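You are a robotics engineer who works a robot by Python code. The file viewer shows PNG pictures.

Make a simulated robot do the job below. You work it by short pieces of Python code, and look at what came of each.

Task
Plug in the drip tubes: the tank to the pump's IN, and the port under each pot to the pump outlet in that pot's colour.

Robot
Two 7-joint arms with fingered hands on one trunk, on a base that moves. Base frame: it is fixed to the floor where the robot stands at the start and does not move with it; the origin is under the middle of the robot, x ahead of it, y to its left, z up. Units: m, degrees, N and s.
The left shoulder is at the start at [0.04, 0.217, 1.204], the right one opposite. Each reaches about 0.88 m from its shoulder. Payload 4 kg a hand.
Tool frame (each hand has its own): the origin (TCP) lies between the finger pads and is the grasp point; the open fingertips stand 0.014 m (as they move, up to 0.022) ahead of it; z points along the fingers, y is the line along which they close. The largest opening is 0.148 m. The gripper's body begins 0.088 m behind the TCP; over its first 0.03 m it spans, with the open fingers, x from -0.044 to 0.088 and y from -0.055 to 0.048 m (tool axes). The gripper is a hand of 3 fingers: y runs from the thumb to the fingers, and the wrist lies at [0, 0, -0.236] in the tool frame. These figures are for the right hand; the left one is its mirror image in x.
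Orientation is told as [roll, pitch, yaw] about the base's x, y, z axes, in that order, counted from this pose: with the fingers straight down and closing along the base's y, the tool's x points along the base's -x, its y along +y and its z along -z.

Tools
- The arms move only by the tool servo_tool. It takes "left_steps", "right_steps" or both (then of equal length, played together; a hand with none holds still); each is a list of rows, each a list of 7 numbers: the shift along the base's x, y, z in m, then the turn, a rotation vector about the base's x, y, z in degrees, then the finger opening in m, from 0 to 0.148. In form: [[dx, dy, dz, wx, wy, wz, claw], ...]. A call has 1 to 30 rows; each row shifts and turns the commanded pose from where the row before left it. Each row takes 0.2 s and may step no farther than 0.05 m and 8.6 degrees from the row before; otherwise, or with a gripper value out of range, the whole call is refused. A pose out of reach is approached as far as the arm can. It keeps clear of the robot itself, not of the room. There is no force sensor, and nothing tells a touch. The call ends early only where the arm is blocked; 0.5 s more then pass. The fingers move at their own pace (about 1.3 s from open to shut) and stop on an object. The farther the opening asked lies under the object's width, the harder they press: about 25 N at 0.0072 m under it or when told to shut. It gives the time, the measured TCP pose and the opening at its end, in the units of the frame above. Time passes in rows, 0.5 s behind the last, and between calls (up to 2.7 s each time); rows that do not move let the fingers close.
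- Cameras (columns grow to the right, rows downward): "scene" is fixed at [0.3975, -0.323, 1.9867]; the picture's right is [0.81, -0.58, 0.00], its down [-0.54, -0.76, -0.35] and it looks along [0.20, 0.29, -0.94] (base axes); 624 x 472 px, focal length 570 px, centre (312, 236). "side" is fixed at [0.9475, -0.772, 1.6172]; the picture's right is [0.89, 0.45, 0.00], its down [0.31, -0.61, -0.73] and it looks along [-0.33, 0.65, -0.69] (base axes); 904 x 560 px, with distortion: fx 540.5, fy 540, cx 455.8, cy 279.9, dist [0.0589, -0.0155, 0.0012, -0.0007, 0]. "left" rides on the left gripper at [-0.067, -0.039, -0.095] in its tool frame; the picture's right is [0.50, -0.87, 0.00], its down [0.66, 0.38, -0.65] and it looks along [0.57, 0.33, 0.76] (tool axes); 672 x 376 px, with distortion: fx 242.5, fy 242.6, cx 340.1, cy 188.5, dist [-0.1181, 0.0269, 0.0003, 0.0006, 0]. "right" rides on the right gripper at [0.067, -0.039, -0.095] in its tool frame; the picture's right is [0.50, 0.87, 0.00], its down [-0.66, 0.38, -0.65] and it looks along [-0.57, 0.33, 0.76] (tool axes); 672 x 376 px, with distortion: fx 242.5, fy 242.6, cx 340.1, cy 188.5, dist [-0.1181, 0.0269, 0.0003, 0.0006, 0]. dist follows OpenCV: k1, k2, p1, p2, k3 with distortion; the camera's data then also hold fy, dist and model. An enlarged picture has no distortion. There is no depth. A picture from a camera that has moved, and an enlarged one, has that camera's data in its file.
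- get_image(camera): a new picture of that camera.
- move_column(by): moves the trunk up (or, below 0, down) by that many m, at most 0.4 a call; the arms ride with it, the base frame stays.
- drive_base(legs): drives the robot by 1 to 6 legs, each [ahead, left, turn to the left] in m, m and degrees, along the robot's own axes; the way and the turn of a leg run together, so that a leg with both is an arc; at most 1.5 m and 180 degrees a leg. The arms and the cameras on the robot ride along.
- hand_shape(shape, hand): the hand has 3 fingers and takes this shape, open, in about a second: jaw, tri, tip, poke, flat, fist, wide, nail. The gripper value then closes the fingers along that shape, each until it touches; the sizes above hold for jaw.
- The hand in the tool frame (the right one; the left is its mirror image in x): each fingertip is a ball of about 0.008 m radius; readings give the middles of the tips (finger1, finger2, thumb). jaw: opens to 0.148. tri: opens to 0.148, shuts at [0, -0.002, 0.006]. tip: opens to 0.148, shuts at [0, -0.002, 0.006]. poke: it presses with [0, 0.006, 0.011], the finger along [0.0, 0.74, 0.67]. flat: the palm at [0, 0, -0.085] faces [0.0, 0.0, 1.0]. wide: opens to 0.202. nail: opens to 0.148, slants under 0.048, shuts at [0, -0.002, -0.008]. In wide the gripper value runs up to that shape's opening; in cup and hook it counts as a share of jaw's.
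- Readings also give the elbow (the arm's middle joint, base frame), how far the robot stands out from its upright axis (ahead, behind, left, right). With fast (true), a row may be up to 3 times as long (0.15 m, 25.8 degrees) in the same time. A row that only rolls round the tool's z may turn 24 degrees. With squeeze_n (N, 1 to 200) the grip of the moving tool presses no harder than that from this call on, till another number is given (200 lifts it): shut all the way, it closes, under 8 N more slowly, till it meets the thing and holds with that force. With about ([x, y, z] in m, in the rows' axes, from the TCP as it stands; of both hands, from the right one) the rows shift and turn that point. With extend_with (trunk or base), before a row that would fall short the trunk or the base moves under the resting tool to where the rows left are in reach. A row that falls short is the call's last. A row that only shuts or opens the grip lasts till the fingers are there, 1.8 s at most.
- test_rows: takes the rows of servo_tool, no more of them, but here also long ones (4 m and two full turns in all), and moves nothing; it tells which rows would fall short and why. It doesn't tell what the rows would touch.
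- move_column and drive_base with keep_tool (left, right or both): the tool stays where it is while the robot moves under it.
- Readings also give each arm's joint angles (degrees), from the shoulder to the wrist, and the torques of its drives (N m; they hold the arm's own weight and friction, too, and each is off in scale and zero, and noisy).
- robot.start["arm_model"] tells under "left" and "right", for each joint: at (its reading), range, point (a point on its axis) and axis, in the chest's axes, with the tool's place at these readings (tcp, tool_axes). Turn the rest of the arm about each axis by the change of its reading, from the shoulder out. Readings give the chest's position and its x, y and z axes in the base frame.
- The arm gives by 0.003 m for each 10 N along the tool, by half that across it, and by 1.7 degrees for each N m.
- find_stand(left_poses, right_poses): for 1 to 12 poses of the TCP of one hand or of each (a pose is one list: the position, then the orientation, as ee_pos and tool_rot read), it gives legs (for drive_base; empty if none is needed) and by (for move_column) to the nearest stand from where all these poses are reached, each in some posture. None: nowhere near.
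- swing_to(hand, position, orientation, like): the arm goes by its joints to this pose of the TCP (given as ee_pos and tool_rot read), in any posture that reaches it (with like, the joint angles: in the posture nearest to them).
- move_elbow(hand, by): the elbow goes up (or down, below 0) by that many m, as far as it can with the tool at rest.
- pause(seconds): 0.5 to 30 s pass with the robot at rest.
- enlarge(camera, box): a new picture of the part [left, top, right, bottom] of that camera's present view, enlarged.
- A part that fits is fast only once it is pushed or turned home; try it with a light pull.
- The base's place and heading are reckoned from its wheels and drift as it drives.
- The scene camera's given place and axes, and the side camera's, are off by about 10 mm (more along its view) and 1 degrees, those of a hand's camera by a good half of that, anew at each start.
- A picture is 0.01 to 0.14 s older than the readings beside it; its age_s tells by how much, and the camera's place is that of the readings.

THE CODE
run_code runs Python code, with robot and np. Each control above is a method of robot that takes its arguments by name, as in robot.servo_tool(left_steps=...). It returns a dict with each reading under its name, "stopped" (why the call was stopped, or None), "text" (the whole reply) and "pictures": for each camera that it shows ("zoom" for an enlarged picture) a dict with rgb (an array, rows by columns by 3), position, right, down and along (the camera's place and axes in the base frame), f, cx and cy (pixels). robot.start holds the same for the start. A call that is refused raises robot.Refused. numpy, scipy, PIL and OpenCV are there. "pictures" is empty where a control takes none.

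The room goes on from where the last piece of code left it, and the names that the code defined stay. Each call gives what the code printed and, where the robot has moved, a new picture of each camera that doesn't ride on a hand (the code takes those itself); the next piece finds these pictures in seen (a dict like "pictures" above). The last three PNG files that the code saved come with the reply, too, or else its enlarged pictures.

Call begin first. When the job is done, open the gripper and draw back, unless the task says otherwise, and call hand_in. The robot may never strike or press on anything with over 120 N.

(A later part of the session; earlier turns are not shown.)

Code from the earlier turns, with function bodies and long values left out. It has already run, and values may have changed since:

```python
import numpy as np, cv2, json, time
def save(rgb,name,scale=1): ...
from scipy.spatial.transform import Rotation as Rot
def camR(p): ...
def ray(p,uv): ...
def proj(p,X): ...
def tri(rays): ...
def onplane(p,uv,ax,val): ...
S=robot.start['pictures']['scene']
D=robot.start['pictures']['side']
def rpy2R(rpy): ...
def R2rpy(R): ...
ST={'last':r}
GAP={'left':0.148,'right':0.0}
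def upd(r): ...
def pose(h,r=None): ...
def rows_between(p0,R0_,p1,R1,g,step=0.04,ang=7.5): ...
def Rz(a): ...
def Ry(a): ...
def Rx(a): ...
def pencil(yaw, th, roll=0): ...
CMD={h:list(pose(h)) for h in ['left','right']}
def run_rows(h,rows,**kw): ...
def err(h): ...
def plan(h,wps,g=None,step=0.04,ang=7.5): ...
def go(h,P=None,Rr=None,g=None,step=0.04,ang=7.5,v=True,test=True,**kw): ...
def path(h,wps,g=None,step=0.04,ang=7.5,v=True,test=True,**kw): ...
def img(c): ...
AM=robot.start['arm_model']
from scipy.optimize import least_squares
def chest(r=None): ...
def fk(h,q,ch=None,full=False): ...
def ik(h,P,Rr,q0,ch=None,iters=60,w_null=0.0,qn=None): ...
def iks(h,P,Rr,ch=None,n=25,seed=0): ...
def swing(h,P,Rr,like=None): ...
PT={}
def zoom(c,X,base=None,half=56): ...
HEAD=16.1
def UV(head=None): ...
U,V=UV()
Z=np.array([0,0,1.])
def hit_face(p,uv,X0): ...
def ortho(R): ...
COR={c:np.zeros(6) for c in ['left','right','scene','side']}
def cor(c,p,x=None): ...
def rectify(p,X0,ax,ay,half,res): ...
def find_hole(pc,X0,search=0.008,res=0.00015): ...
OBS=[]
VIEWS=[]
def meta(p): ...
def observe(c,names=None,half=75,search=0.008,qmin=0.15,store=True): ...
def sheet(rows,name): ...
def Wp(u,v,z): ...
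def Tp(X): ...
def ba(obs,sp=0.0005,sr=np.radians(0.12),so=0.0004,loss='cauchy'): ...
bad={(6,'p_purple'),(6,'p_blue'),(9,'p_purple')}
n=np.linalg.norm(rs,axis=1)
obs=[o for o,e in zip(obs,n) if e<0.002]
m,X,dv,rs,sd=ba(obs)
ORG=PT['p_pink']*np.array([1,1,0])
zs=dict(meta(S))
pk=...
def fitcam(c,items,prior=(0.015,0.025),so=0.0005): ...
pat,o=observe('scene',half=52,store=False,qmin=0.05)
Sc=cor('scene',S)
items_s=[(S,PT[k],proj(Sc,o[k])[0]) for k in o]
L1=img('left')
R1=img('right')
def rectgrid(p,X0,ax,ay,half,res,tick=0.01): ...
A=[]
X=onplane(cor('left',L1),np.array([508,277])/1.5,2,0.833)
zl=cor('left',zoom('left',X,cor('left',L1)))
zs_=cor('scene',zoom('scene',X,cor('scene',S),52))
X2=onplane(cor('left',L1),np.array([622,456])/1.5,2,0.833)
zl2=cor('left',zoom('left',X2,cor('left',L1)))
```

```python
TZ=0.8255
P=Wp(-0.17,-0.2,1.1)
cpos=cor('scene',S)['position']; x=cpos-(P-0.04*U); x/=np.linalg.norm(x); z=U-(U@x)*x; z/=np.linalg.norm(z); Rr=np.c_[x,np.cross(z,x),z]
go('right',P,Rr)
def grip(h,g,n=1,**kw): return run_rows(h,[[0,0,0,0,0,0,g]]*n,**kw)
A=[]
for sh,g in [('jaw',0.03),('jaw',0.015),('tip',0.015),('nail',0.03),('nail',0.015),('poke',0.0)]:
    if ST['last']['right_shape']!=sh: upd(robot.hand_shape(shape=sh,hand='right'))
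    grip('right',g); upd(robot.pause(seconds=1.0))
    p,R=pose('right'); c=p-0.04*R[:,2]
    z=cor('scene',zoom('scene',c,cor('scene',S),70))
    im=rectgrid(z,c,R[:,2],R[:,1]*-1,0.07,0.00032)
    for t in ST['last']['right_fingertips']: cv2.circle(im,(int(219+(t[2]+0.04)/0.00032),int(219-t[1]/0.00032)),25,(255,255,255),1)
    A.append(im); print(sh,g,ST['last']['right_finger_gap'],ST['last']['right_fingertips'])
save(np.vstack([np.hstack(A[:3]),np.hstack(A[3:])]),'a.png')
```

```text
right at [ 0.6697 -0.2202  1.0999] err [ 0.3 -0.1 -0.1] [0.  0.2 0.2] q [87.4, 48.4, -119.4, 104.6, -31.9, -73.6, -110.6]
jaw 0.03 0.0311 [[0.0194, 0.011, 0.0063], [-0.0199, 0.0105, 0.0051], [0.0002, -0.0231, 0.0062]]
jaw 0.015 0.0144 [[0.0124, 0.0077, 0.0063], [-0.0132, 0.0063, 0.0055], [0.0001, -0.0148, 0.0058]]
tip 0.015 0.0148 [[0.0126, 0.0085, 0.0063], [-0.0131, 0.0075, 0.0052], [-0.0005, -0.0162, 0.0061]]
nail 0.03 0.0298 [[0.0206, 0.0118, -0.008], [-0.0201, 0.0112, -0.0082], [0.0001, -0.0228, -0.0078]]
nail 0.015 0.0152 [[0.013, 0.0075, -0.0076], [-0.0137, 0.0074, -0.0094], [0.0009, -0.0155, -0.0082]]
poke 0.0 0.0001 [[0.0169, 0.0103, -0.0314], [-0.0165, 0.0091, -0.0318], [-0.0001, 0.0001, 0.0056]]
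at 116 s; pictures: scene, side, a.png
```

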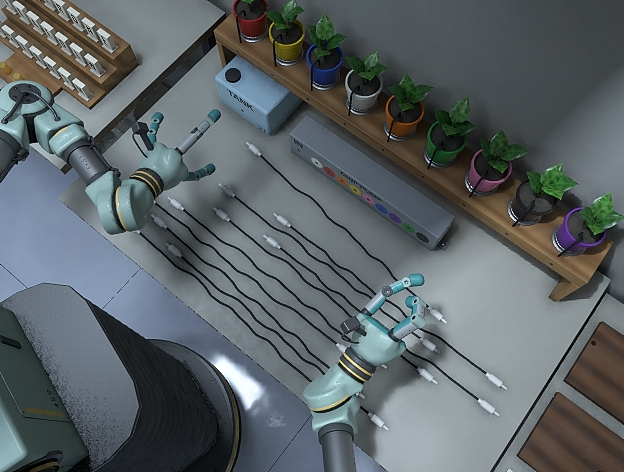

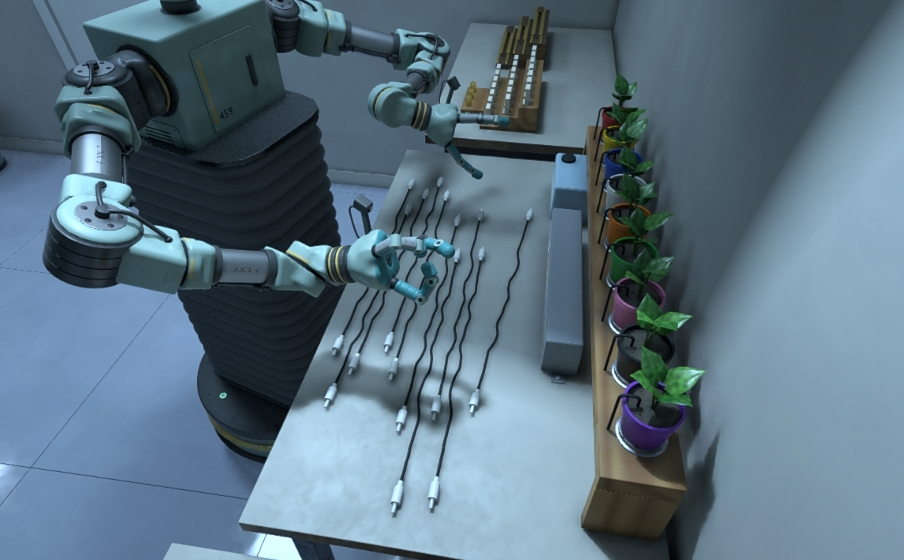

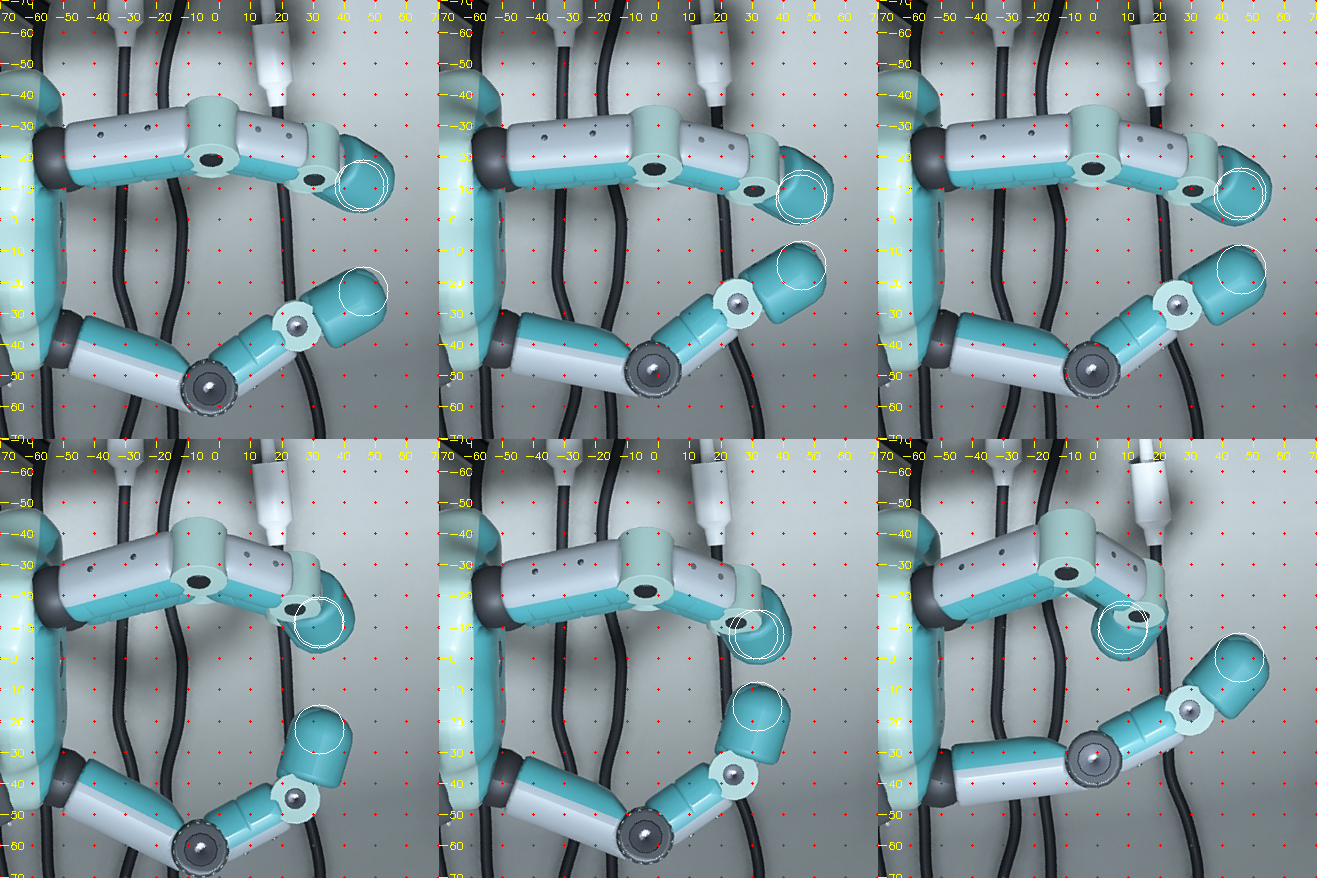

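```python
upd(robot.hand_shape(shape='jaw',hand='right')); GAP['right']=0.148
grip('right',0.035); grip('left',0.035)
go('right',[0.62,-0.62,1.12],pencil(-10,35,0))
go('left',[0.52,0.52,1.12],pencil(25,35,0))
def topview(u0=-0.50,u1=0.10,v0=-0.62,v1=0.56,res=0.001,z=0.833,tiles=None):
    us=np.arange(u1,u0,-res); vs=np.arange(v1,v0,-res); gv,gu=np.meshgrid(vs,us)
    X=ORG+gu.reshape(-1,1)*U+gv.reshape(-1,1)*V+z*Z
    out=np.zeros(gu.shape+(3,),np.uint8)
    for box in tiles or [[40,40,340,267],[40,245,340,472],[324,100,624,327],[324,245,624,472],[180,140,480,367]]:
        t=cor('scene',robot.enlarge(camera='scene',box=box)['pictures']['zoom']); uv=proj(t,X).astype(np.float32)
        mx,my=uv[:,0].reshape(gu.shape),uv[:,1].reshape(gu.shape); ok=(mx>1)&(mx<622)&(my>1)&(my<470)
        out[ok]=cv2.remap(t['rgb'],mx,my,cv2.INTER_LINEAR)[ok]
    TV.update(raw=out.copy(),u1=u1,v1=v1,res=res)
    for v in np.arange(np.ceil(v0*10),v1*10+0.01)/10:
        c=int((v1-v)/res); cv2.putText(out,'%.1f'%v,(c-12,12),0,0.4,(255,255,0))
        for u in np.arange(np.ceil(u0*10),u1*10+0.01)/10:
            r_=int((u1-u)/res); cv2.drawMarker(out,(c,r_),(255,0,0),cv2.MARKER_CROSS,7); cv2.putText(out,'%.1f'%u,(2,r_+4),0,0.4,(255,255,0))
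    return out
TV={}
save(topview(),'a.png')
```

```text
right at [ 0.6227 -0.6246  1.1197] err [ 2.7 -4.6 -0.3] [-0.  -0.1 -0.1] q [116.3, 76.0, -115.3, 78.6, 92.0, -43.8, -149.7]
left at [0.5186 0.5197 1.1209] err [-1.4 -0.3  0.9] [ 0.   0.2 -0.1] q [80.2, 84.6, -69.0, 120.9, 72.0, -87.3, -90.2]
at 129 s; pictures: scene, side, a.png
```

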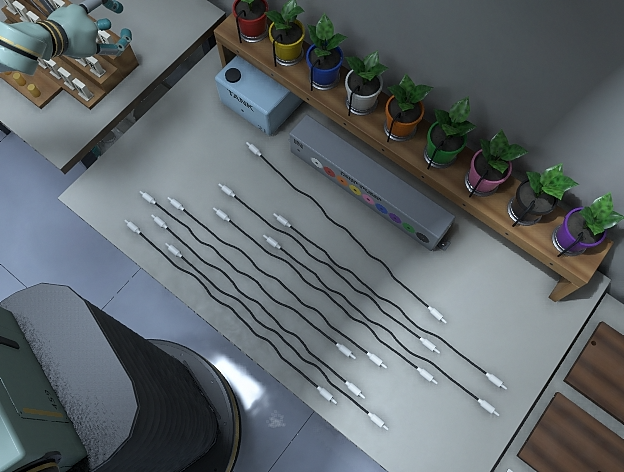

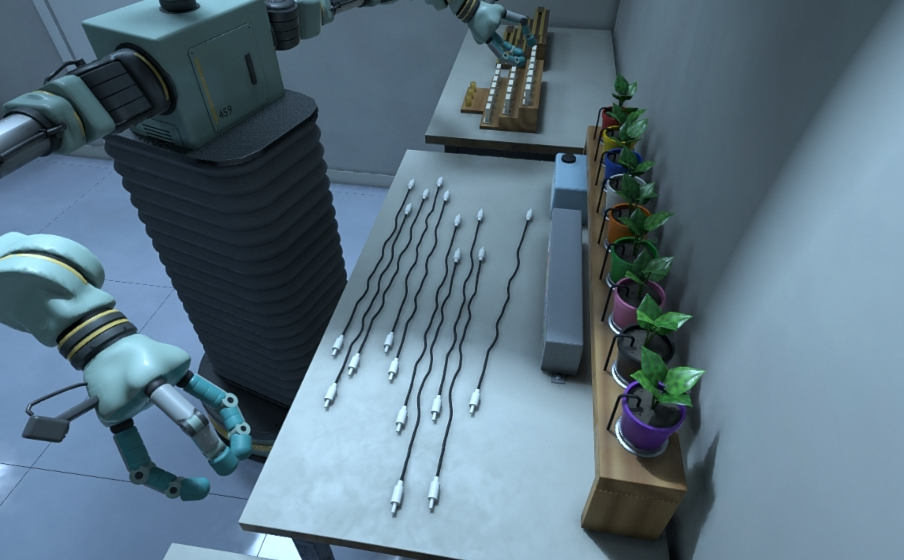

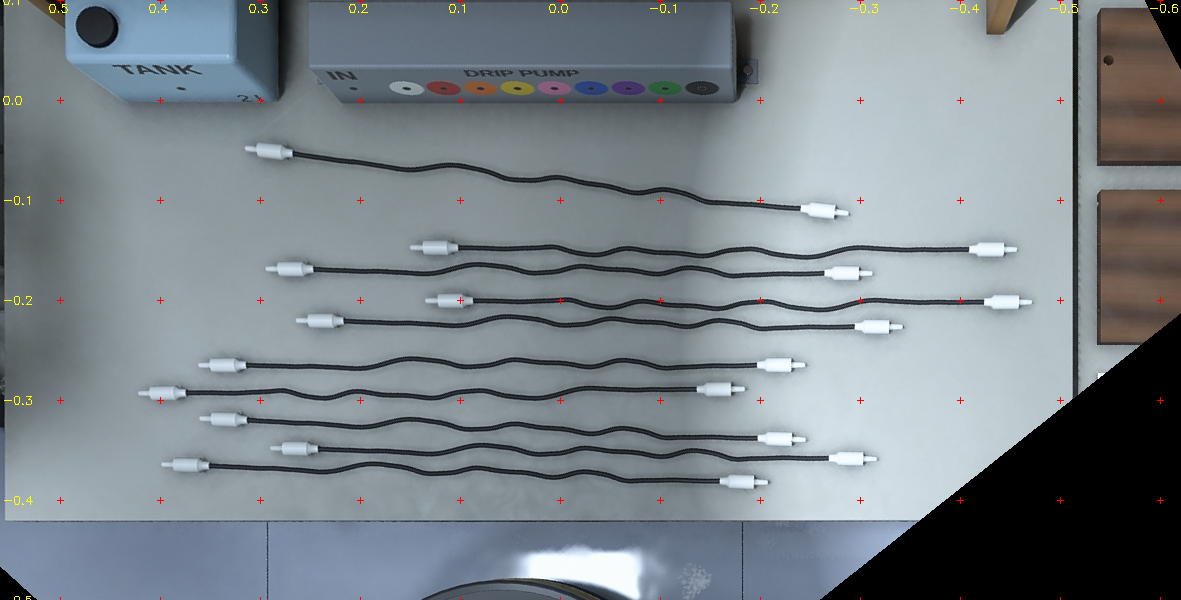

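```python
print(Tp([0,0,0]))
LP={1:(-0.051,0.29),2:(-0.147,0.124),3:(-0.168,0.27),4:(-0.2,0.11),5:(-0.22,0.238),6:(-0.265,0.336),7:(-0.293,0.396),8:(-0.319,0.335),9:(-0.348,0.265),10:(-0.364,0.373)}
RP={1:(-0.111,-0.263),2:(-0.149,-0.432),3:(-0.172,-0.287),4:(-0.202,-0.447),5:(-0.226,-0.317),6:(-0.265,-0.22),7:(-0.289,-0.16),8:(-0.339,-0.22),9:(-0.358,-0.291),10:(-0.381,-0.183)}
def mkch(u,v,hd,dz): return Wp(u,v,1.2026+dz)+Rz(HEAD+hd)@np.array([0.0035,0,0]),Rz(HEAD+hd)
def best(h,P,Rr,ch,seeds=None):
    rg=np.array(AM[h]['range']); b=None
    for q0 in seeds or [[75,30,-90,90,40,-90,-85],[90,40,-110,80,90,-90,-120],[75,10,-100,70,20,-120,-30]]:
        q,e=ik(h,P,Rr,q0,ch,iters=40,w_null=0.2)
        if e<2e-3:
            mg=np.minimum(q-rg[:,0],rg[:,1]-q).min()
            if b is None or mg>b[0]: b=(mg,q,fk(h,q,ch,True)[2][3])
    return b
for cfg in [(-0.72,0.2,0,-0.05),(-0.72,0.3,0,-0.05),(-0.72,0.3,-15,-0.05)]:
    ch=mkch(*cfg); print(cfg)
    for i in [1,2,4,7,9,10]:
        b=best('right',Wp(*LP[i],0.838),pencil(HEAD+90,28),ch); print('  pick',i,b and (round(b[0]),b[1].round(0),Tp(b[2]).round(2)))
    for k in ['p_IN','p_black','s_purple','s_blue']:
        b=best('right',PT[k]-0.015*U,pencil(HEAD,25),ch); print('  ',k,b and (round(b[0]),b[1].round(0),Tp(b[2]).round(2)))
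```

```text
[-0.7521  0.1971  0.    ]
(-0.72, 0.2, 0, -0.05)
  pick 1 None
  pick 2 (43, array([  75.,   34., -104.,   65.,  -35.,   59., -116.]), array([-0.37, -0.2 ,  1.07]))
  pick 4 (41, array([  76.,   42., -106.,   81.,  -34.,   49., -112.]), array([-0.4 , -0.24,  1.08]))
  pick 7 (30, array([  81.,   10., -117.,   95.,  -61.,    1.,  -42.]), array([-0.32, -0.06,  1.08]))
  pick 9 (27, array([  80.,   32., -120.,  116.,   13.,   -3., -125.]), array([-0.36, -0.19,  1.08]))
  pick 10 (33, array([  75.,   17., -113.,  111.,   22.,  -16., -124.]), array([-0.34, -0.09,  1.05]))
   p_IN (33, array([ 67.,  10., -90.,  79.,  26., -82., -67.]), array([-0.35, -0.05,  1.01]))
   p_black (56, array([ 62.,  51., -82.,  88.,  17., -42., -89.]), array([-0.46, -0.28,  1.04]))
   s_purple (22, array([ 81.,  44., -99.,  24., -33.,  28., -67.]), array([-0.4 , -0.25,  1.11]))
   s_blue (25, array([ 78.,   2., -88.,  62.,  36., -72., -79.]), array([-0.32, -0.  ,  1.08]))
(-0.72, 0.3, 0, -0.05)
  pick 1 None
  pick 2 (46, array([  73.,   40.,  -99.,   56.,  -42.,   76., -126.]), array([-0.4 , -0.13,  1.06]))
  pick 4 (47, array([  72.,   50., -100.,   73.,  -41.,   67., -122.]), array([-0.44, -0.18,  1.07]))
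  pick 7 (41, array([ 68.,  29., -99., 103., -84.,  21., -44.]), array([-0.37, -0.07,  1.03]))
  pick 9 (24, array([  82.,   47., -123.,  117.,  -17.,   11., -109.]), array([-0.42, -0.17,  1.1 ]))
  pick 10 (25, array([  78.,   32., -118.,  119.,   15.,   -8., -126.]), array([-0.37, -0.08,  1.07]))
   p_IN (48, array([ 68.,  25., -92.,  89.,  24., -76., -68.]), array([-0.36, -0.04,  1.02]))
   p_black (64, array([ 62.,  58., -83.,  77.,  17., -23., -99.]), array([-0.48, -0.21,  1.06]))
   s_purple None
   s_blue (40, array([ 79.,  17., -90.,  75.,  36., -69., -80.]), array([-0.33,  0.01,  1.09]))
(-0.72, 0.3, -15, -0.05)
  pick 1 None
  pick 2 (9, array([  74.,    4., -127.,   11., -141., -106.,  100.]), array([-0.4 , -0.01,  1.04]))
  pick 4 (45, array([  74.,   26., -101.,   53.,  -46.,   80., -127.]), array([-0.46, -0.13,  1.06]))
  pick 7 (35, array([ 65.,  12., -93.,  90., -77.,  35., -64.]), array([-0.43, -0.05,  1.  ]))
  pick 9 (26, array([  83.,   29., -121.,  106.,  -20.,   22., -109.]), array([-0.46, -0.15,  1.1 ]))
  pick 10 (25, array([  83.,   13., -122.,  107.,   -0.,    5., -113.]), array([-0.41, -0.07,  1.09]))
   p_IN (28, array([ 66.,   5., -87.,  72.,  20., -63., -83.]), array([-0.42, -0.01,  1.01]))
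   p_black (53, array([  72.,   34.,  -94.,   59.,   28.,  -15., -112.]), array([-0.49, -0.17,  1.06]))
   s_purple None
   s_blue (17, array([ 80.,  -6., -91.,  52.,  35., -53., -93.]), array([-0.38,  0.06,  1.09]))
at 129 s; pictures: none, as the robot has not moved
```

```python
go('right',[0.62,-0.35,1.16],pencil(0,30,-20))
go('left',[0.58,0.36,1.16],pencil(5,30,20))
r=upd(robot.drive_base(legs=[[0.015,0.004,16.3]])); print(r['text'])
r=upd(robot.move_column(by=-0.05)); print(r['robot x, y, heading'],r['chest position'])
for h in CMD: CMD[h]=list(pose(h))
```

```text
right at [ 0.6223 -0.3525  1.1584] err [ 2.3 -2.5 -1.6] [-0.  -0.2 -0.2] q [120.9, 59.4, -117.7, 117.7, 61.8, -75.9, -96.6]
left at [0.5802 0.3599 1.1601] err [ 0.2 -0.1  0.1] [-0.   0.2  0.1] q [85.2, 63.2, -70.1, 126.5, 71.0, -106.5, -95.8]
t: 135.2
left_ee_pos: [0.4646, 0.5185, 1.1611]
left_tool_rot: [-59.7, -19.8, 111.8]
left_finger_gap: 0.0322
left_shape: jaw
left_fingertips: [[-0.0208, 0.0124, 0.0061], [0.0218, 0.0119, 0.006], [-0.0002, -0.0255, 0.0067]]
left_joint angles: [85.3, 63.1, -70.1, 126.3, 71.0, -106.4, -95.8]
left_joint torques: [8.77, 1.2, 9.63, 0.64, -0.96, -0.33, -0.06]
left_elbow: [0.081, 0.5797, 1.2052]
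right_ee_pos: [0.7123, -0.15, 1.1574]
right_tool_rot: [-60.2, 20.0, 106.7]
right_finger_gap: 0.0354
right_shape: jaw
right_fingertips: [[0.022, 0.0134, 0.0064], [-0.0222, 0.0118, 0.0068], [0.0, -0.0251, 0.0058]]
right_joint angles: [120.3, 59.6, -117.9, 118.1, 60.9, -75.9, -95.9]
right_joint torques: [12.03, -3.71, 4.7, -1.51, -0.77, -0.29, 0.12]
right_elbow: [0.3812, -0.4222, 1.3018]
trunk travel left (down, up): [-0.379, 0.126]
robot x, y, heading: [0.0124, 0.0073, 16.9]
stands out: [0.651, 0.276, 0.601, 0.593]
chest position: [0.0187, 0.0077, 1.2077]
chest axes: [[0.9569, 0.2904, -0.004], [-0.2904, 0.9569, -0.0004], [0.0037, 0.0015, 1.0]]
[0.0124, 0.0073, 16.9] [0.0173, 0.0073, 1.1579]
at 137 s; pictures: scene, side
```

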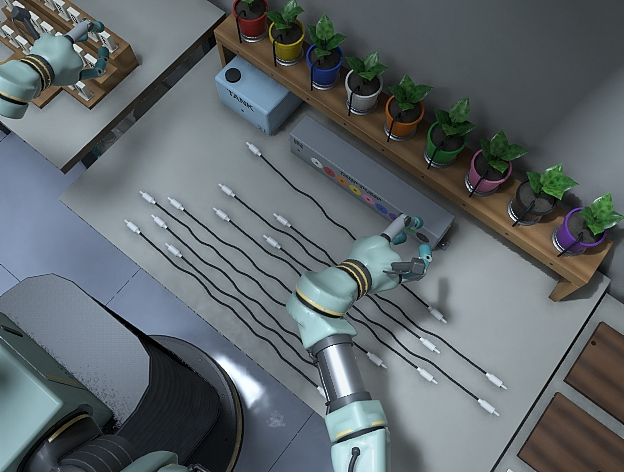

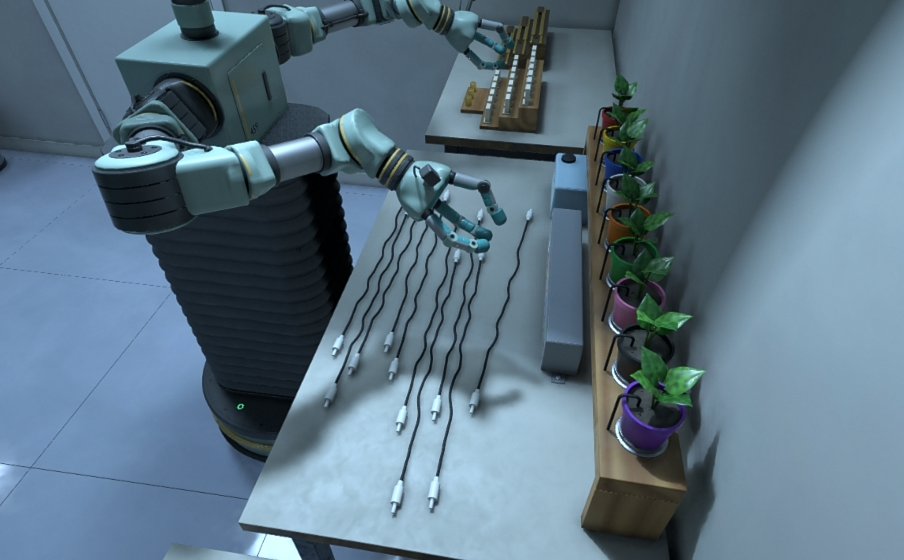

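```python
G={'R':np.eye(3),'t':np.zeros(3)}
def cor(c,p,x=None):
    x=COR[c] if x is None else x
    R=ortho(camR(p)); R2=R@Rot.from_rotvec(x[3:]).as_matrix(); P=np.array(p['position'])+R@x[:3]
    if c in('scene','side'): R2=G['R']@R2; P=G['R']@P+G['t']
    q=dict(p); q['position']=P; q['right'],q['down'],q['along']=R2.T
    return q
def apply_shift(dx,dy,dth,dz=0):
    global ORG,HEAD,U,V
    R=Rz(dth); t=ORG+np.array([dx,dy,dz])-R@ORG
    for k in PT: PT[k]=R@PT[k]+t
    G['R']=R@G['R']; G['t']=R@G['t']+t
    ORG=(R@ORG+t)*np.array([1,1,0]); HEAD+=dth; U,V=UV()
def reloc(v0,apply=True,sp=0.0006,sr=np.radians(0.17),so=0.0005):
    obs=[o for o in OBS if o[0]>=v0]; vs=sorted({o[0] for o in obs})
    cs=[cor(*VIEWS[v]) for v in vs]; Rv=np.array([camR(c) for c in cs]); Pv=np.array([c['position'] for c in cs])
    vi=np.array([vs.index(o[0]) for o in obs]); X=np.array([PT[o[1]] for o in obs]); xy=np.array([o[2] for o in obs])
    def ro(x):
        Xn=(X-ORG)@Rz(np.degrees(x[2])).T+ORG+np.array([x[0],x[1],x[3]]); dv=x[4:].reshape(-1,6)
        Rc=Rot.from_rotvec(dv[:,3:]).as_matrix()@Rv; d=np.einsum('nji,nj->ni',Rc[vi],Xn-(Pv+dv[:,:3])[vi]); return d[:,:2]/d[:,2:]-xy
    def f(x,so):
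        dv=x[4:].reshape(-1,6); r=ro(x)/so; n=np.linalg.norm(r,axis=1,keepdims=True)+1e-9; r=r/n*np.sqrt(9*np.log1p(n*n/9))
        return np.r_[r.ravel(),(dv[:,:3]/sp).ravel(),(dv[:,3:]/sr).ravel(),x[3]/0.0005,x[0]/0.03,x[1]/0.03,x[2]/0.05]
    x=np.zeros(4+6*len(vs))
    for s_ in [0.01,0.002,so]: s=least_squares(f,x,args=(s_,),x_scale=0.001); x=s.x
    n=np.linalg.norm(ro(x),axis=1); sd=np.sqrt(np.diag(np.linalg.inv(s.jac.T@s.jac)))[:4]
    print('reloc mm',(x[[0,1,3]]*1000).round(1),'deg',np.degrees(x[2]).round(2),'n',len(obs),'outl',(n>0.002).sum(),'med',np.median(n).round(5),'sd',(sd*1000).round(1))
    print(np.c_[x[4:].reshape(-1,6)[:,:3]*1000,np.degrees(x[4:].reshape(-1,6)[:,3:])].round(2))
    if apply: apply_shift(x[0],x[1],np.degrees(x[2]))
grip('right',0.148); grip('left',0.148)
v0=len(VIEWS); pats=[]
NM=['p_black','p_blue','p_orange','p_white','p_IN','tank','s_yellow','s_blue','s_white','s_orange','s_green','s_pink','s_black']
go('right',Wp(-0.13,-0.05,1.0),pencil(HEAD-10,12,-50)); pats.append(observe('right',NM,search=0.014)[0])
go('left',Wp(-0.13,0.3,1.02),pencil(HEAD,12,50)); pats.append(observe('left',NM,search=0.014)[0])
go('right',Wp(-0.14,-0.15,0.98),pencil(HEAD-10,20,-20)); pats.append(observe('right',NM,search=0.014)[0])
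sheet(pats,'a.png'); reloc(v0)
```

```text
right at [ 0.6636 -0.0647  1.0027] err [-2.7  0.2  2.7] [ 0.1 -0.1 -0. ] q [94.9, 37.6, -123.2, 124.2, 47.9, -129.9, -63.5]
left at [0.569  0.2697 1.0204] err [-0.2 -1.7  0.4] [0.  0.  0.1] q [74.4, 23.5, -92.5, 119.3, 39.1, -131.7, -90.0]
right at [ 0.6855 -0.1623  0.981 ] err [1.1 1.5 1. ] [ 0.3  0.  -0.1] q [97.6, 57.9, -121.4, 125.2, 33.3, -95.6, -61.4]
reloc mm [-1.2  4.3  0.2] deg 0.34 n 25 outl 0 med 0.00016 sd [0.4 0.5 1.4 0.3]
[[ 0.28 -0.91  0.33 -0.02  0.05  0.07]
 [-0.14  1.53 -0.61 -0.06  0.03  0.07]
 [-0.14 -0.62  0.04 -0.08  0.05  0.07]]
at 145 s; pictures: scene, side, a.png
```

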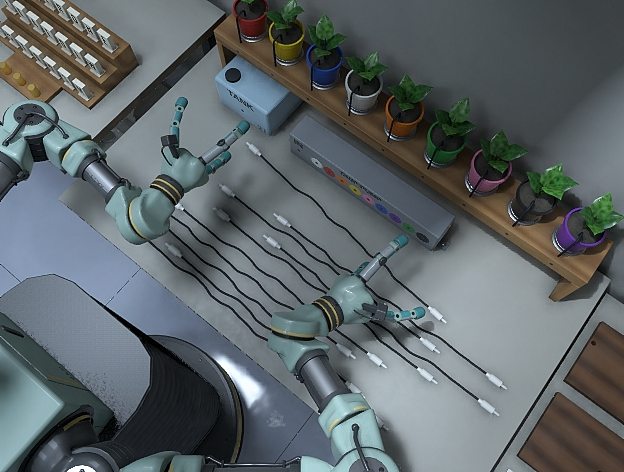

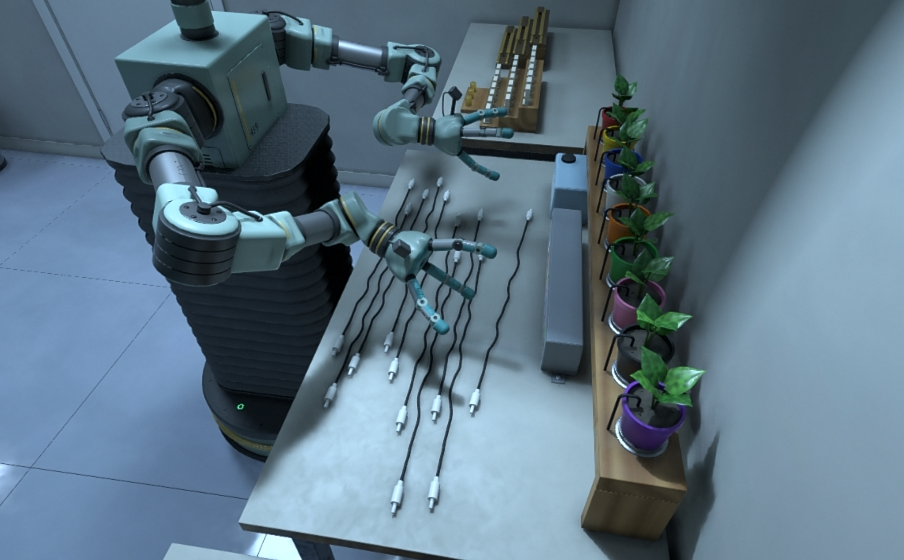

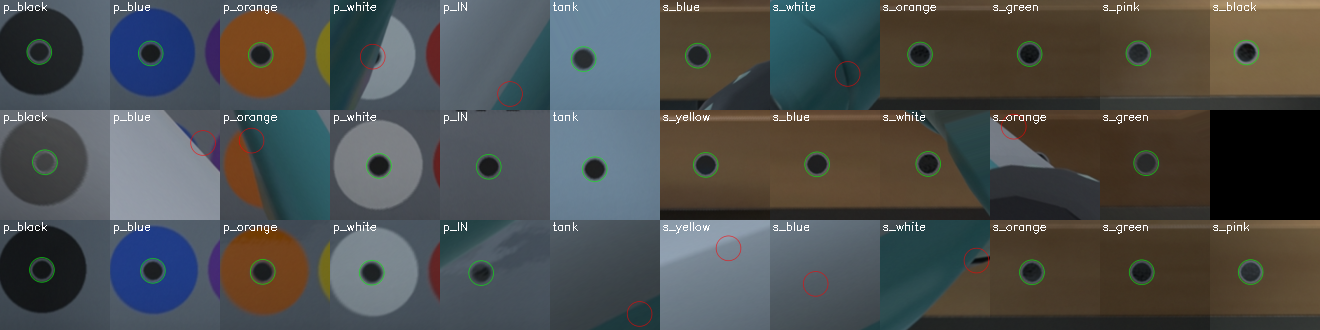

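```python
from scipy.ndimage import map_coordinates, gaussian_filter
PROF=[(-0.014,0.0022),(-0.013,0.003),(0.0,0.003),(0.0,0.0075),(0.0245,0.0075),(0.0275,0.0042),(0.0345,0.0036)]
def perp(d):
    a=np.cross(d,[0,0,1.]) if abs(d[2])<0.9 else np.cross(d,[1.,0,0]); a/=np.linalg.norm(a); return a,np.cross(a,d)
def plug_mask(p,F,d,ss=1):
    a,b=perp(d); an=np.linspace(0,2*np.pi,40,endpoint=False); H,W=p['rgb'].shape[:2]; M=np.zeros((H,W),np.uint8)
    cs=[proj(p,F-s*d+r*(np.cos(an)[:,None]*a+np.sin(an)[:,None]*b)) for s,r in PROF]
    for i in range(len(cs)-1): cv2.fillConvexPoly(M,cv2.convexHull(np.clip(np.vstack(cs[i:i+2])*16,-1e6,1e6).astype(np.int32)),255,cv2.LINE_8,4)
    return M
def plug_samples(p,F,d):
    a,b=perp(d); C=p['position']; pts=[]; tg=[]
    w=C-F; w=w-(w@d)*d; dist=np.linalg.norm(w); w/=dist; sd_=np.cross(d,w)
    for (s0,r0),(s1,r1) in zip(PROF[:-1],PROF[1:]):
        if s1-s0<0.002: continue
        for t in np.linspace(0.08,0.92,max(2,int((s1-s0)/0.0012))):
            s=s0+t*(s1-s0); r=r0+t*(r1-r0); c=min(0.9,r/dist)
            for sg in(-1,1):
                n=c*w+sg*np.sqrt(1-c*c)*sd_; pts.append(-s*d+r*n); tg.append(-(s1-s0)*d+(r1-r0)*n)
    for j in [0,1,3,4,6]:
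        s,r=PROF[j]
        for an in np.linspace(0,2*np.pi,int(max(12,r/0.0002)),endpoint=False):
            pts.append(-s*d+r*(np.cos(an)*a+np.sin(an)*b)); tg.append(-np.sin(an)*a+np.cos(an)*b)
    pts=np.array(pts); tg=np.array(tg); tg/=np.linalg.norm(tg,axis=1,keepdims=True)
    uv=proj(p,F+pts); t2=proj(p,F+pts+1e-4*tg)-uv; t2/=np.linalg.norm(t2,axis=1,keepdims=True)+1e-12; n=np.c_[-t2[:,1],t2[:,0]]
    M=plug_mask(p,F,d); H,W=M.shape
    def at(q): return map_coordinates(M,[q[:,1],q[:,0]],order=0)>0
    A,B=at(uv+2*n),at(uv-2*n); n[A]*=-1
    ok=(A!=B)&(uv[:,0]>6)&(uv[:,0]<W-6)&(uv[:,1]>6)&(uv[:,1]<H-6)
    return pts[ok],uv[ok],n[ok]
def prep(p):
    if 'g' not in p:
        f=p['rgb'].astype(np.float32); p['g']=gaussian_filter(np.log(f.min(2)+10),0.9)
        fs=gaussian_filter(f,(1,1,0)); p['teal']=((fs[...,1]-fs[...,0])/(fs[...,1]+8))
def edge_meas(p,F,d,rng):
    prep(p); pts,uv,n=plug_samples(p,F,d)
    if len(pts)==0: return pts,uv,n,np.zeros(0)
    sc=p['f']/((F-p['position'])@p['along']); L=max(3,rng*sc); ts=np.arange(-L,L+0.01,0.5)
    q=uv[:,None]+ts[None,:,None]*n[:,None]
    def smp(I,o): qq=q+o*n[:,None]; return map_coordinates(I,[qq[...,1],qq[...,0]],order=1,mode='nearest')
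    gr=smp(p['g'],-1)-smp(p['g'],1)
    tl=p.get('tealmax',0.27)
    gr=np.where(gr<0,-0.35*gr,gr)*(smp(p['teal'],-2.5)<tl)*(smp(p['teal'],2.5)<tl+p.get('tealout',0))
    sc_=np.sqrt(gr)*np.exp(-0.5*(ts/(0.9*L))**2)[None]
    j=sc_.argmax(1); i=np.arange(len(j)); jj=np.clip(j,1,len(ts)-2)
    y0,y1,y2=gr[i,jj-1],gr[i,jj],gr[i,jj+1]; off=np.clip(0.5*(y0-y2)/np.minimum(y0-2*y1+y2,-1e-6),-1,1)
    w=np.clip((gr[i,j]-0.015)/0.06,0,1)*(j==jj)
    return pts,uv+(ts[jj]+0.5*off)[:,None]*n,n,w
def fit_plug(ps,F,d,flat=False,rngs=(0.003,0.002,0.001,0.0006,0.0004),prior=(0.01,0.3),v=True):
    F=np.array(F,float); d=np.array(d,float)/np.linalg.norm(d); F0=F.copy(); d0=d.copy()
    for rng in rngs:
        for rep in range(2):
            ms=[edge_meas(p,F,d,rng) for p in ps]; a,b=perp(d)
            def up(x): Rr=Rot.from_rotvec(x[3]*a+x[4]*b).as_matrix(); return F+x[:3],Rr
            def f(x,raw=False):
                Fn,Rr=up(x); out=[]
                for p,(pts,e,n,w) in zip(ps,ms):
                    if len(pts)==0: continue
                    sc=p['f']/((F-p['position'])@p['along']); r=((proj(p,Fn+pts@Rr.T)-e)*n).sum(1)/sc
                    if raw: out.append(((np.abs(r)<0.0002)*(w>0.3)).mean()); continue
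                    s=max(rng*0.25,0.0001); out.append(np.sign(r)*np.sqrt(w*np.log1p((r/s)**2))*p.get('w',1))
                if raw: return out
                dn=Rr@d; ex=[(Fn-F0)/prior[0],(dn-d0)/prior[1]]
                if flat: ex+=[[(Fn[2]-F0[2])/0.00002,dn[2]/0.001]]
                return np.concatenate(out+ex)
            s=least_squares(f,np.zeros(5),x_scale=[1e-3]*3+[0.05]*2,max_nfev=15); q=f(s.x,True); F,Rr=up(s.x); d=Rr@d
    return F,d,np.round(q,2)
def draw_plug(p,F,d,col=(255,0,0),size=300,fov=0.04,extra=None):
    c=proj(p,F-0.01*d)[0]; sc=p['f']/((F-p['position'])@p['along']); k=size/2/(fov*sc)
    A=np.array([[k,0,size/2-k*c[0]],[0,k,size/2-k*c[1]]]); im=cv2.warpAffine(p['rgb'],A,(size,size),flags=cv2.INTER_LINEAR)
    for u in plug_samples(p,F,d)[1][::2]:
        q=A@np.r_[u,1]; cv2.circle(im,(int(q[0]*16),int(q[1]*16)),10,col,-1,cv2.LINE_AA,4)
    for X in extra or []:
        q=A@np.r_[proj(p,X)[0],1]; cv2.drawMarker(im,(int(round(q[0])),int(round(q[1]))),(255,255,0),cv2.MARKER_CROSS,9)
    return im
def zc(c,X,half=None,base=None):
    base=base or (cor(c,robot.start['pictures'][c]) if c in('scene','side') else cor(c,img(c)))
    z=cor(c,zoom(c,X,base,half or {'scene':52,'side':75}.get(c,56)))
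    if c=='side': z['tealmax']=0.4
    return z
PZ=TZ+0.0075; FL={}; A=[]
t0=time.time()
for i in [1,2,3,4,5,8,10]:
    F0=Wp(RP[i][0],RP[i][1]-0.012,PZ); z=zc('scene',F0)
    F,d,q=fit_plug([z],F0,-V,flat=True); FL['R%d'%i]=(F,d); A.append(draw_plug(z,F,d,size=180)); print('R',i,Tp(F),q)
for i in [1,2,4,5,9]:
    F0=Wp(LP[i][0],LP[i][1]+0.011,PZ); z=zc('scene',F0)
    F,d,q=fit_plug([z],F0,V,flat=True); FL['L%d'%i]=(F,d); A.append(draw_plug(z,F,d,size=180)); print('L',i,Tp(F),q)
print(time.time()-t0)
save(np.vstack([np.hstack(A[:6]),np.hstack(A[6:])]),'a.png')
```

```text
R 1 [-0.1112 -0.2747  0.833 ] [0.36]
R 2 [-0.1495 -0.4427  0.833 ] [0.41]
R 3 [-0.1724 -0.2988  0.833 ] [0.33]
R 4 [-0.2014 -0.4576  0.833 ] [0.38]
R 5 [-0.226  -0.3289  0.833 ] [0.38]
R 8 [-0.3393 -0.2317  0.833 ] [0.41]
R 10 [-0.3847 -0.196   0.833 ] [0.18]
L 1 [-0.0491  0.3     0.833 ] [0.43]
L 2 [-0.1468  0.1351  0.833 ] [0.4]
L 4 [-0.2     0.1202  0.833 ] [0.38]
L 5 [-0.22    0.2492  0.833 ] [0.76]
L 9 [-0.3477  0.2748  0.833 ] [0.6]
18.570839643478394
at 145 s; pictures: a.png
```

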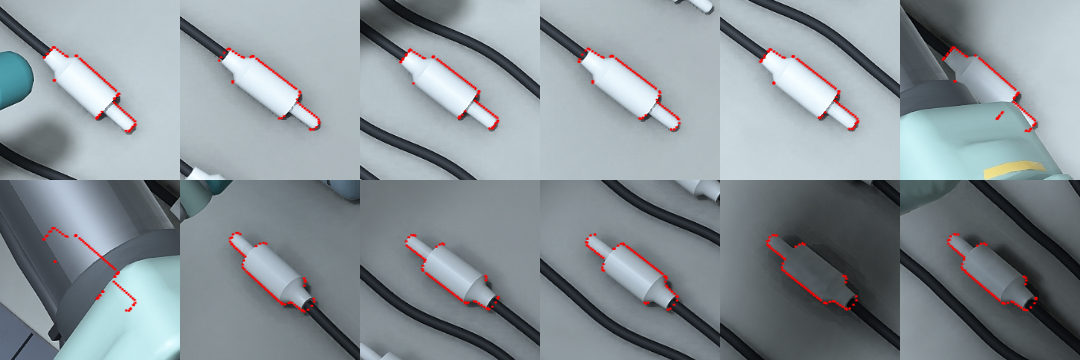

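```python
def draw_plug(p,F,d,col=(255,0,0),size=300,fov=0.04,extra=None):
    c=proj(p,F-0.01*d)[0]; sc=p['f']/((F-p['position'])@p['along']); k=size/2/(fov*sc)
    A=np.array([[k,0,size/2-k*c[0]],[0,k,size/2-k*c[1]]]); im=cv2.warpAffine(p['rgb'],A,(size,size),flags=cv2.INTER_LINEAR)
    for u in plug_samples(p,F,d)[1][::3]:
        q=A@np.r_[u,1]; cv2.circle(im,(int(q[0]*16),int(q[1]*16)),8,col,-1,cv2.LINE_AA,4)
    for X in extra or []:
        q=A@np.r_[proj(p,X)[0],1]; cv2.drawMarker(im,(int(round(q[0])),int(round(q[1]))),(255,255,0),cv2.MARKER_CROSS,9)
    return im
def seg_res(p,F,d):
    pts,e,n,w=edge_meas(p,F,d,0.001); sc=p['f']/((F-p['position'])@p['along']); r=((e-proj(p,F+pts))*n).sum(1)/sc*1000; s=-pts@d
    nd=proj(p,F+0.001*d)[0]-proj(p,F)[0]; nd/=np.linalg.norm(nd); ax=n@nd; o={}
    for nm,m in [('tip',(s<-0.012)&(ax>0.8)),('pin',(s<-0.001)&(abs(ax)<0.2)),('front',(abs(s)<1e-4)&(ax>0.5)),('body',(s>0.001)&(s<0.024)&(abs(ax)<0.2)),('cone',(s>0.0245)&(s<0.0275)),('rel',(s>0.028)&(s<0.034)),('end',(s>0.034)&(ax<-0.8))]:
        m=m&(w>0.3); o[nm]=round(float(r[m].mean()),2) if m.sum() else None
    return o
A=[]
for k,c in [('L1','left'),('R3','right'),('R2','scene'),('L2','scene')]:
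    F,d=FL[k]; z=zc(c,F); F,d,q=fit_plug([z],F,d,flat=True); print(k,c,Tp(F),q,seg_res(z,F,d)); A.append(draw_plug(z,F,d,size=330,fov=0.032))
save(np.hstack(A),'a.png')
```

```text
L1 left [-0.0501  0.3019  0.833 ] [0.69] {'tip': -0.89, 'pin': -0.09, 'front': -0.79, 'body': -0.14, 'cone': 0.07, 'rel': 0.15, 'end': -0.05}
R3 right [-0.1725 -0.2958  0.833 ] [0.42] {'tip': -0.07, 'pin': -0.18, 'front': 0.08, 'body': -0.15, 'cone': -0.16, 'rel': 0.01, 'end': None}
R2 scene [-0.1488 -0.4427  0.833 ] [0.41] {'tip': -0.05, 'pin': -0.3, 'front': -0.12, 'body': -0.36, 'cone': -0.41, 'rel': -0.07, 'end': -1.0}
L2 scene [-0.1469  0.1351  0.833 ] [0.33] {'tip': -0.19, 'pin': -0.29, 'front': -0.2, 'body': -0.43, 'cone': -0.46, 'rel': -0.14, 'end': -0.46}
at 145 s; pictures: a.png
```

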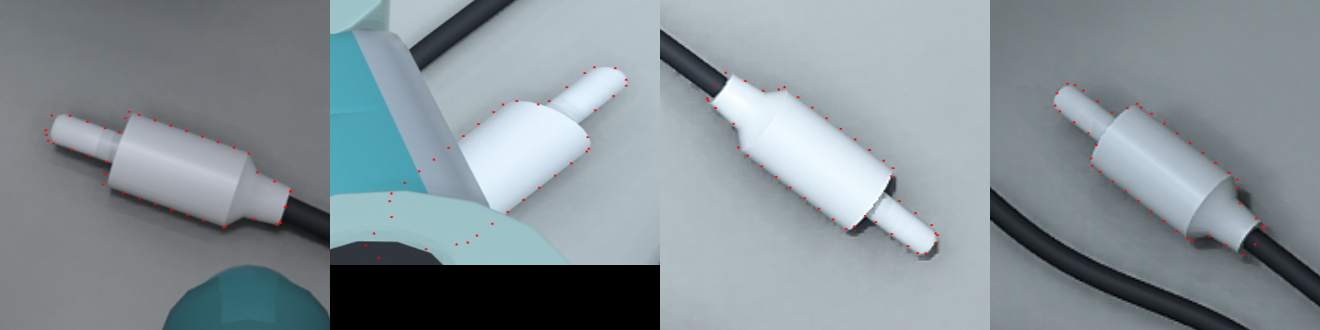

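```python
PROF=[(-0.0139,0.0020),(-0.013,0.0028),(0.0,0.0028),(0.0,0.00715),(0.024,0.00715),(0.0268,0.0042),(0.0337,0.0036)]
for k,c in [('L1','left'),('L2','left'),('L4','left'),('R3','right'),('R1','right'),('L2','right'),('L4','right')]:
    F,d=FL[k]; z=zc(c,F); zs_=zc('scene',F); F,d,q=fit_plug([z,zs_],F,d); print(k,c,Tp(F),d.round(3),q,seg_res(z,F,d))
# side camera: rough from plug centres, then edge fits
sd={'R1':(475,401),'R2':(434,490),'R3':(436,405),'R4':(397,493),'R5':(402,416),'R8':(355,363),'L1':(529,214),'L2':(481,254),'L4':(457,256),'L5':(458,220),'L9':(408,209)}
fitcam('side',[(D,FL[k][0]-0.012*FL[k][1],np.array(v)) for k,v in sd.items()],so=0.002)
```

```text
L1 left [-0.0487  0.3011  0.8309] [-0.177  0.984 -0.005] [0.57 0.61] {'tip': 0.16, 'pin': 0.16, 'front': 0.07, 'body': 0.28, 'cone': 0.22, 'rel': 0.16, 'end': None}
L2 left [-0.1461  0.1363  0.8295] [-0.277  0.961 -0.002] [0.3  0.63] {'tip': 0.1, 'pin': 0.11, 'front': 0.05, 'body': 0.19, 'cone': None, 'rel': None, 'end': None}
L4 left [-0.1947  0.1274  0.8092] [-0.28   0.96   0.003] [0.09 0.71] {'tip': None, 'pin': 0.41, 'front': -0.02, 'body': None, 'cone': None, 'rel': None, 'end': None}
R3 right [-0.1718 -0.2986  0.8282] [ 0.281 -0.96  -0.01 ] [0.44 0.51] {'tip': 0.01, 'pin': 0.11, 'front': -0.06, 'body': 0.27, 'cone': None, 'rel': 0.05, 'end': None}
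R1 right [-0.1108 -0.2747  0.831 ] [ 0.176 -0.984  0.013] [0.28 0.57] {'tip': 0.79, 'pin': -0.36, 'front': None, 'body': 0.25, 'cone': 0.84, 'rel': 0.37, 'end': None}
L2 right [-0.146   0.1367  0.829 ] [-0.255  0.963 -0.089] [0.38 0.58] {'tip': None, 'pin': None, 'front': None, 'body': 0.34, 'cone': None, 'rel': 0.11, 'end': None}
L4 right [-0.1944  0.1277  0.8081] [-0.284  0.959  0.015] [0.68] {'tip': None, 'pin': None, 'front': None, 'body': None, 'cone': None, 'rel': None, 'end': None}
side [  0.6994 -12.0275  -3.2381] [0.128  1.1673 0.9815] rms 0.0011783505687100175
at 145 s; pictures: 355_zoom.png, 357_zoom.png, 358_zoom.png
```

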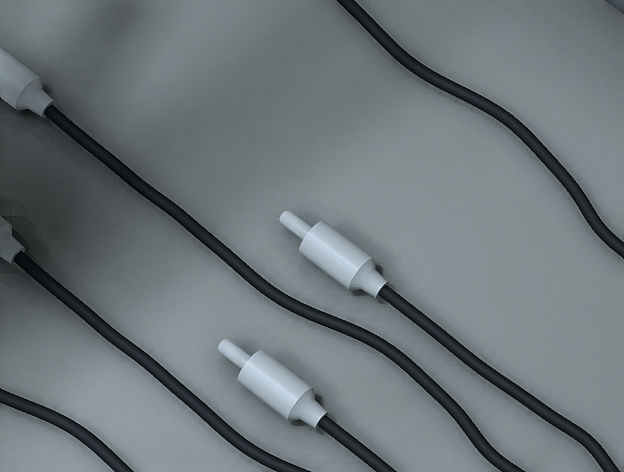

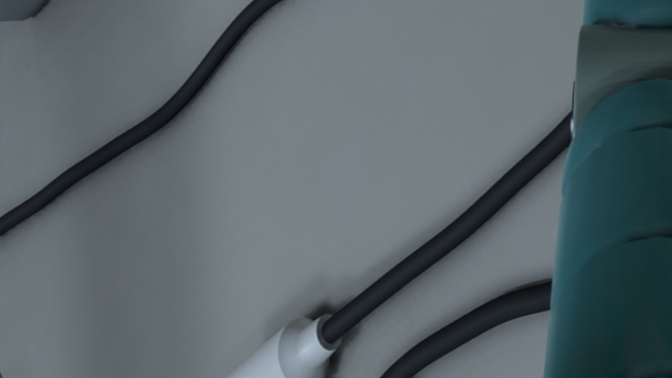

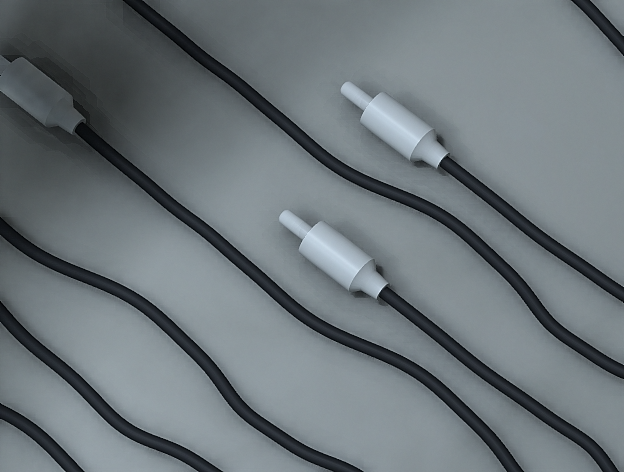

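```python
PROF=[(-0.0139,0.0020),(-0.013,0.00285),(0.0,0.00285),(0.0,0.0073),(0.024,0.0073),(0.0268,0.0043),(0.0337,0.0037)]
PZ=0.831; TZ=0.8235
grip('right',0.03); grip('left',0.03)
go('left',Wp(-0.2,0.55,1.12),pencil(HEAD+5,30,20))
go('right',Wp(-0.12,0.0,1.05),pencil(HEAD+20,25,0))
items_d=[]; A=[]
for k in ['R1','R2','R3','R4','R5','L1','L3','L5','L6','L7','L9']:
    i=int(k[1:]); 
    F,d=FL.get(k) or (Wp(LP[i][0],LP[i][1]+0.011,PZ),V)
    F=np.r_[F[:2],PZ]; F,d,q=fit_plug([zc('scene',F)],F,d,flat=True); FL[k]=(F,d)
    z=zc('side',F); F2,d2,q2=fit_plug([z],F,d,flat=True); A.append(draw_plug(z,F2,d2,size=120)); print(k,q,q2,((F2-F)*1000).round(1))
    if q[0]>0.3 and q2[0]>0.25: items_d.append((D,F,proj(cor('side',D),F2)[0]))
fitcam('side',items_d,so=0.0003); save(np.hstack(A),'a.png')
```

```text
left at [0.4289 0.4946 1.1188] err [ 0.3  0.2 -1.2] [-0.   0.1 -0.1] q [81.9, 64.0, -62.5, 135.0, 79.3, -118.0, -88.9]
right at [ 0.6616 -0.0094  1.0504] err [0.5 1.1 0.4] [ 0.1  0.1 -0. ] q [109.3, 55.1, -117.3, 121.5, 37.1, -49.0, -82.0]
R1 [0.51] [0.56] [ 0.1 -1.2  0. ]
R2 [0.61] [0.52] [ 0.2 -1.7  0. ]
R3 [0.46] [0.57] [-0.2 -1.4  0. ]
R4 [0.65] [0.5] [-0.1 -1.8  0. ]
R5 [0.54] [0.57] [-0.4 -1.5  0. ]
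L1 [0.55] [0.48] [ 0.1 -1.2  0. ]
L3 [0.47] [0.34] [-0.4 -0.9  0. ]
L5 [0.45] [0.15] [0.9 0.5 0. ]
L6 [0.46] [0.12] [ 1.7 -1.7 -0. ]
L7 [0.45] [0.07] [-4.7 -4.2 -0. ]
L9 [0.47] [0.5] [-1.2 -0.5  0. ]
side [-1.442  -9.8173  1.2329] [0.2545 1.3132 0.8764] rms 4.659696882333073e-05
at 156 s; pictures: scene, side, a.png
```

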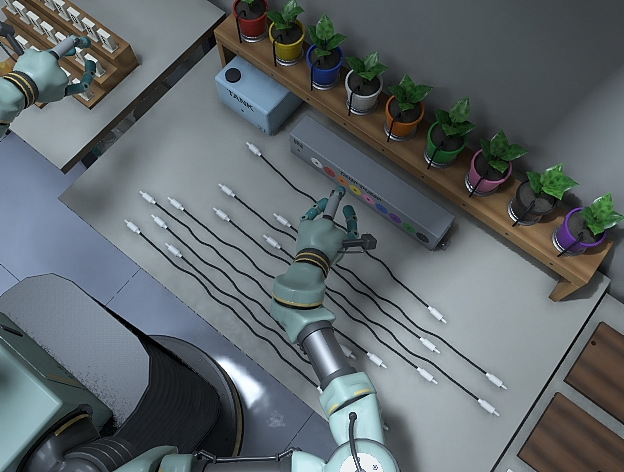

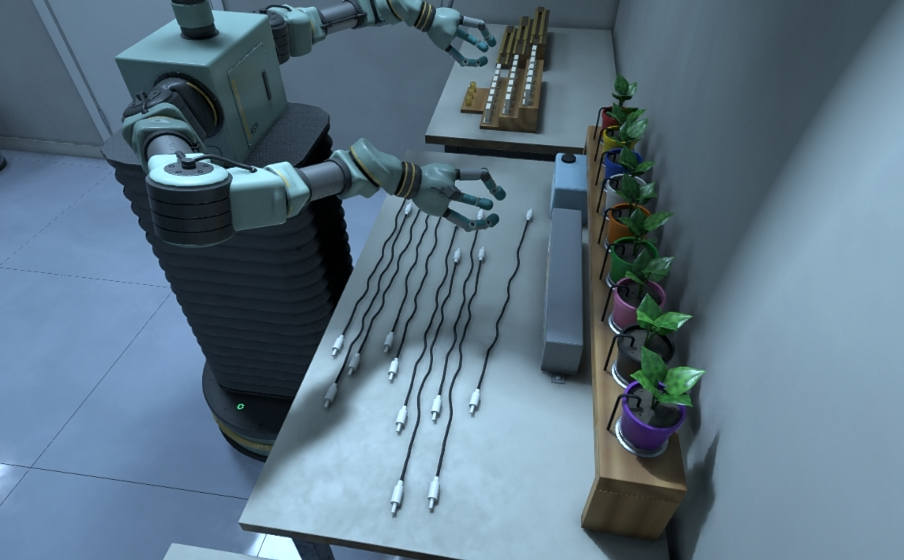

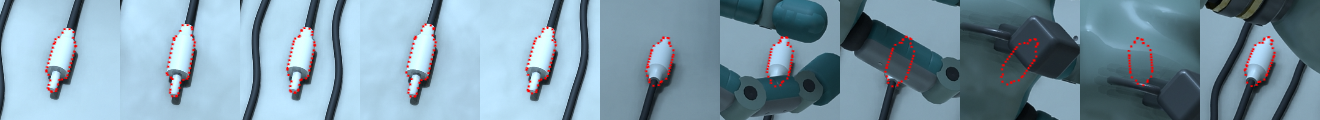

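```python
def heading(d): return np.degrees(np.arctan2(d[1],d[0]))
def grasp_pose(F,d,th=28,s=0.019,dz=0.0,dyaw=0):
    Rr=pencil(heading(d)+dyaw,th); M=F-s*d; M=np.r_[M[:2],TZ+0.008+dz]
    return M-Rr@np.array([0,0.0088,0.006]),Rr
def tips(h):
    p,R=pose(h); return p+np.array(ST['last'][h+'_fingertips'])@R.T
F,d=FL['L2']; P,Rr=grasp_pose(F,d)
go('right',P+0.12*Z,Rr)
go('right',P+0.03*Z,Rr)
b=cor('right',img('right')); z=zc('right',F,75,b); F2,d2,q=fit_plug([z],F,d,flat=True); print(Tp(F),Tp(F2),heading(d),heading(d2),q)
print(Tp(tips('right')))
save(np.hstack([b['rgb'],draw_plug(z,F2,d2,size=376)]),'a.png')
```

```text
right at [0.6008 0.0927 0.9638] err [-1.8  0.6  1.7] [-0.1  0.4 -0. ] q [99.3, 34.8, -127.0, 73.8, -12.3, 58.4, -119.3]
right at [0.6012 0.0925 0.8737] err [-1.4  0.4  1.6] [-0.  -0.   0.1] q [86.3, 32.1, -123.3, 65.3, -13.2, 58.7, -127.3]
[-0.1468  0.1351  0.833 ] [-0.1499  0.1346  0.833 ] 105.91852713270823 109.58817974216062 [0.3]
[[-0.1274  0.1152  0.8619]
 [-0.1681  0.1159  0.8609]
 [-0.1475  0.1313  0.8908]]
at 161 s; pictures: scene, side, a.png
```

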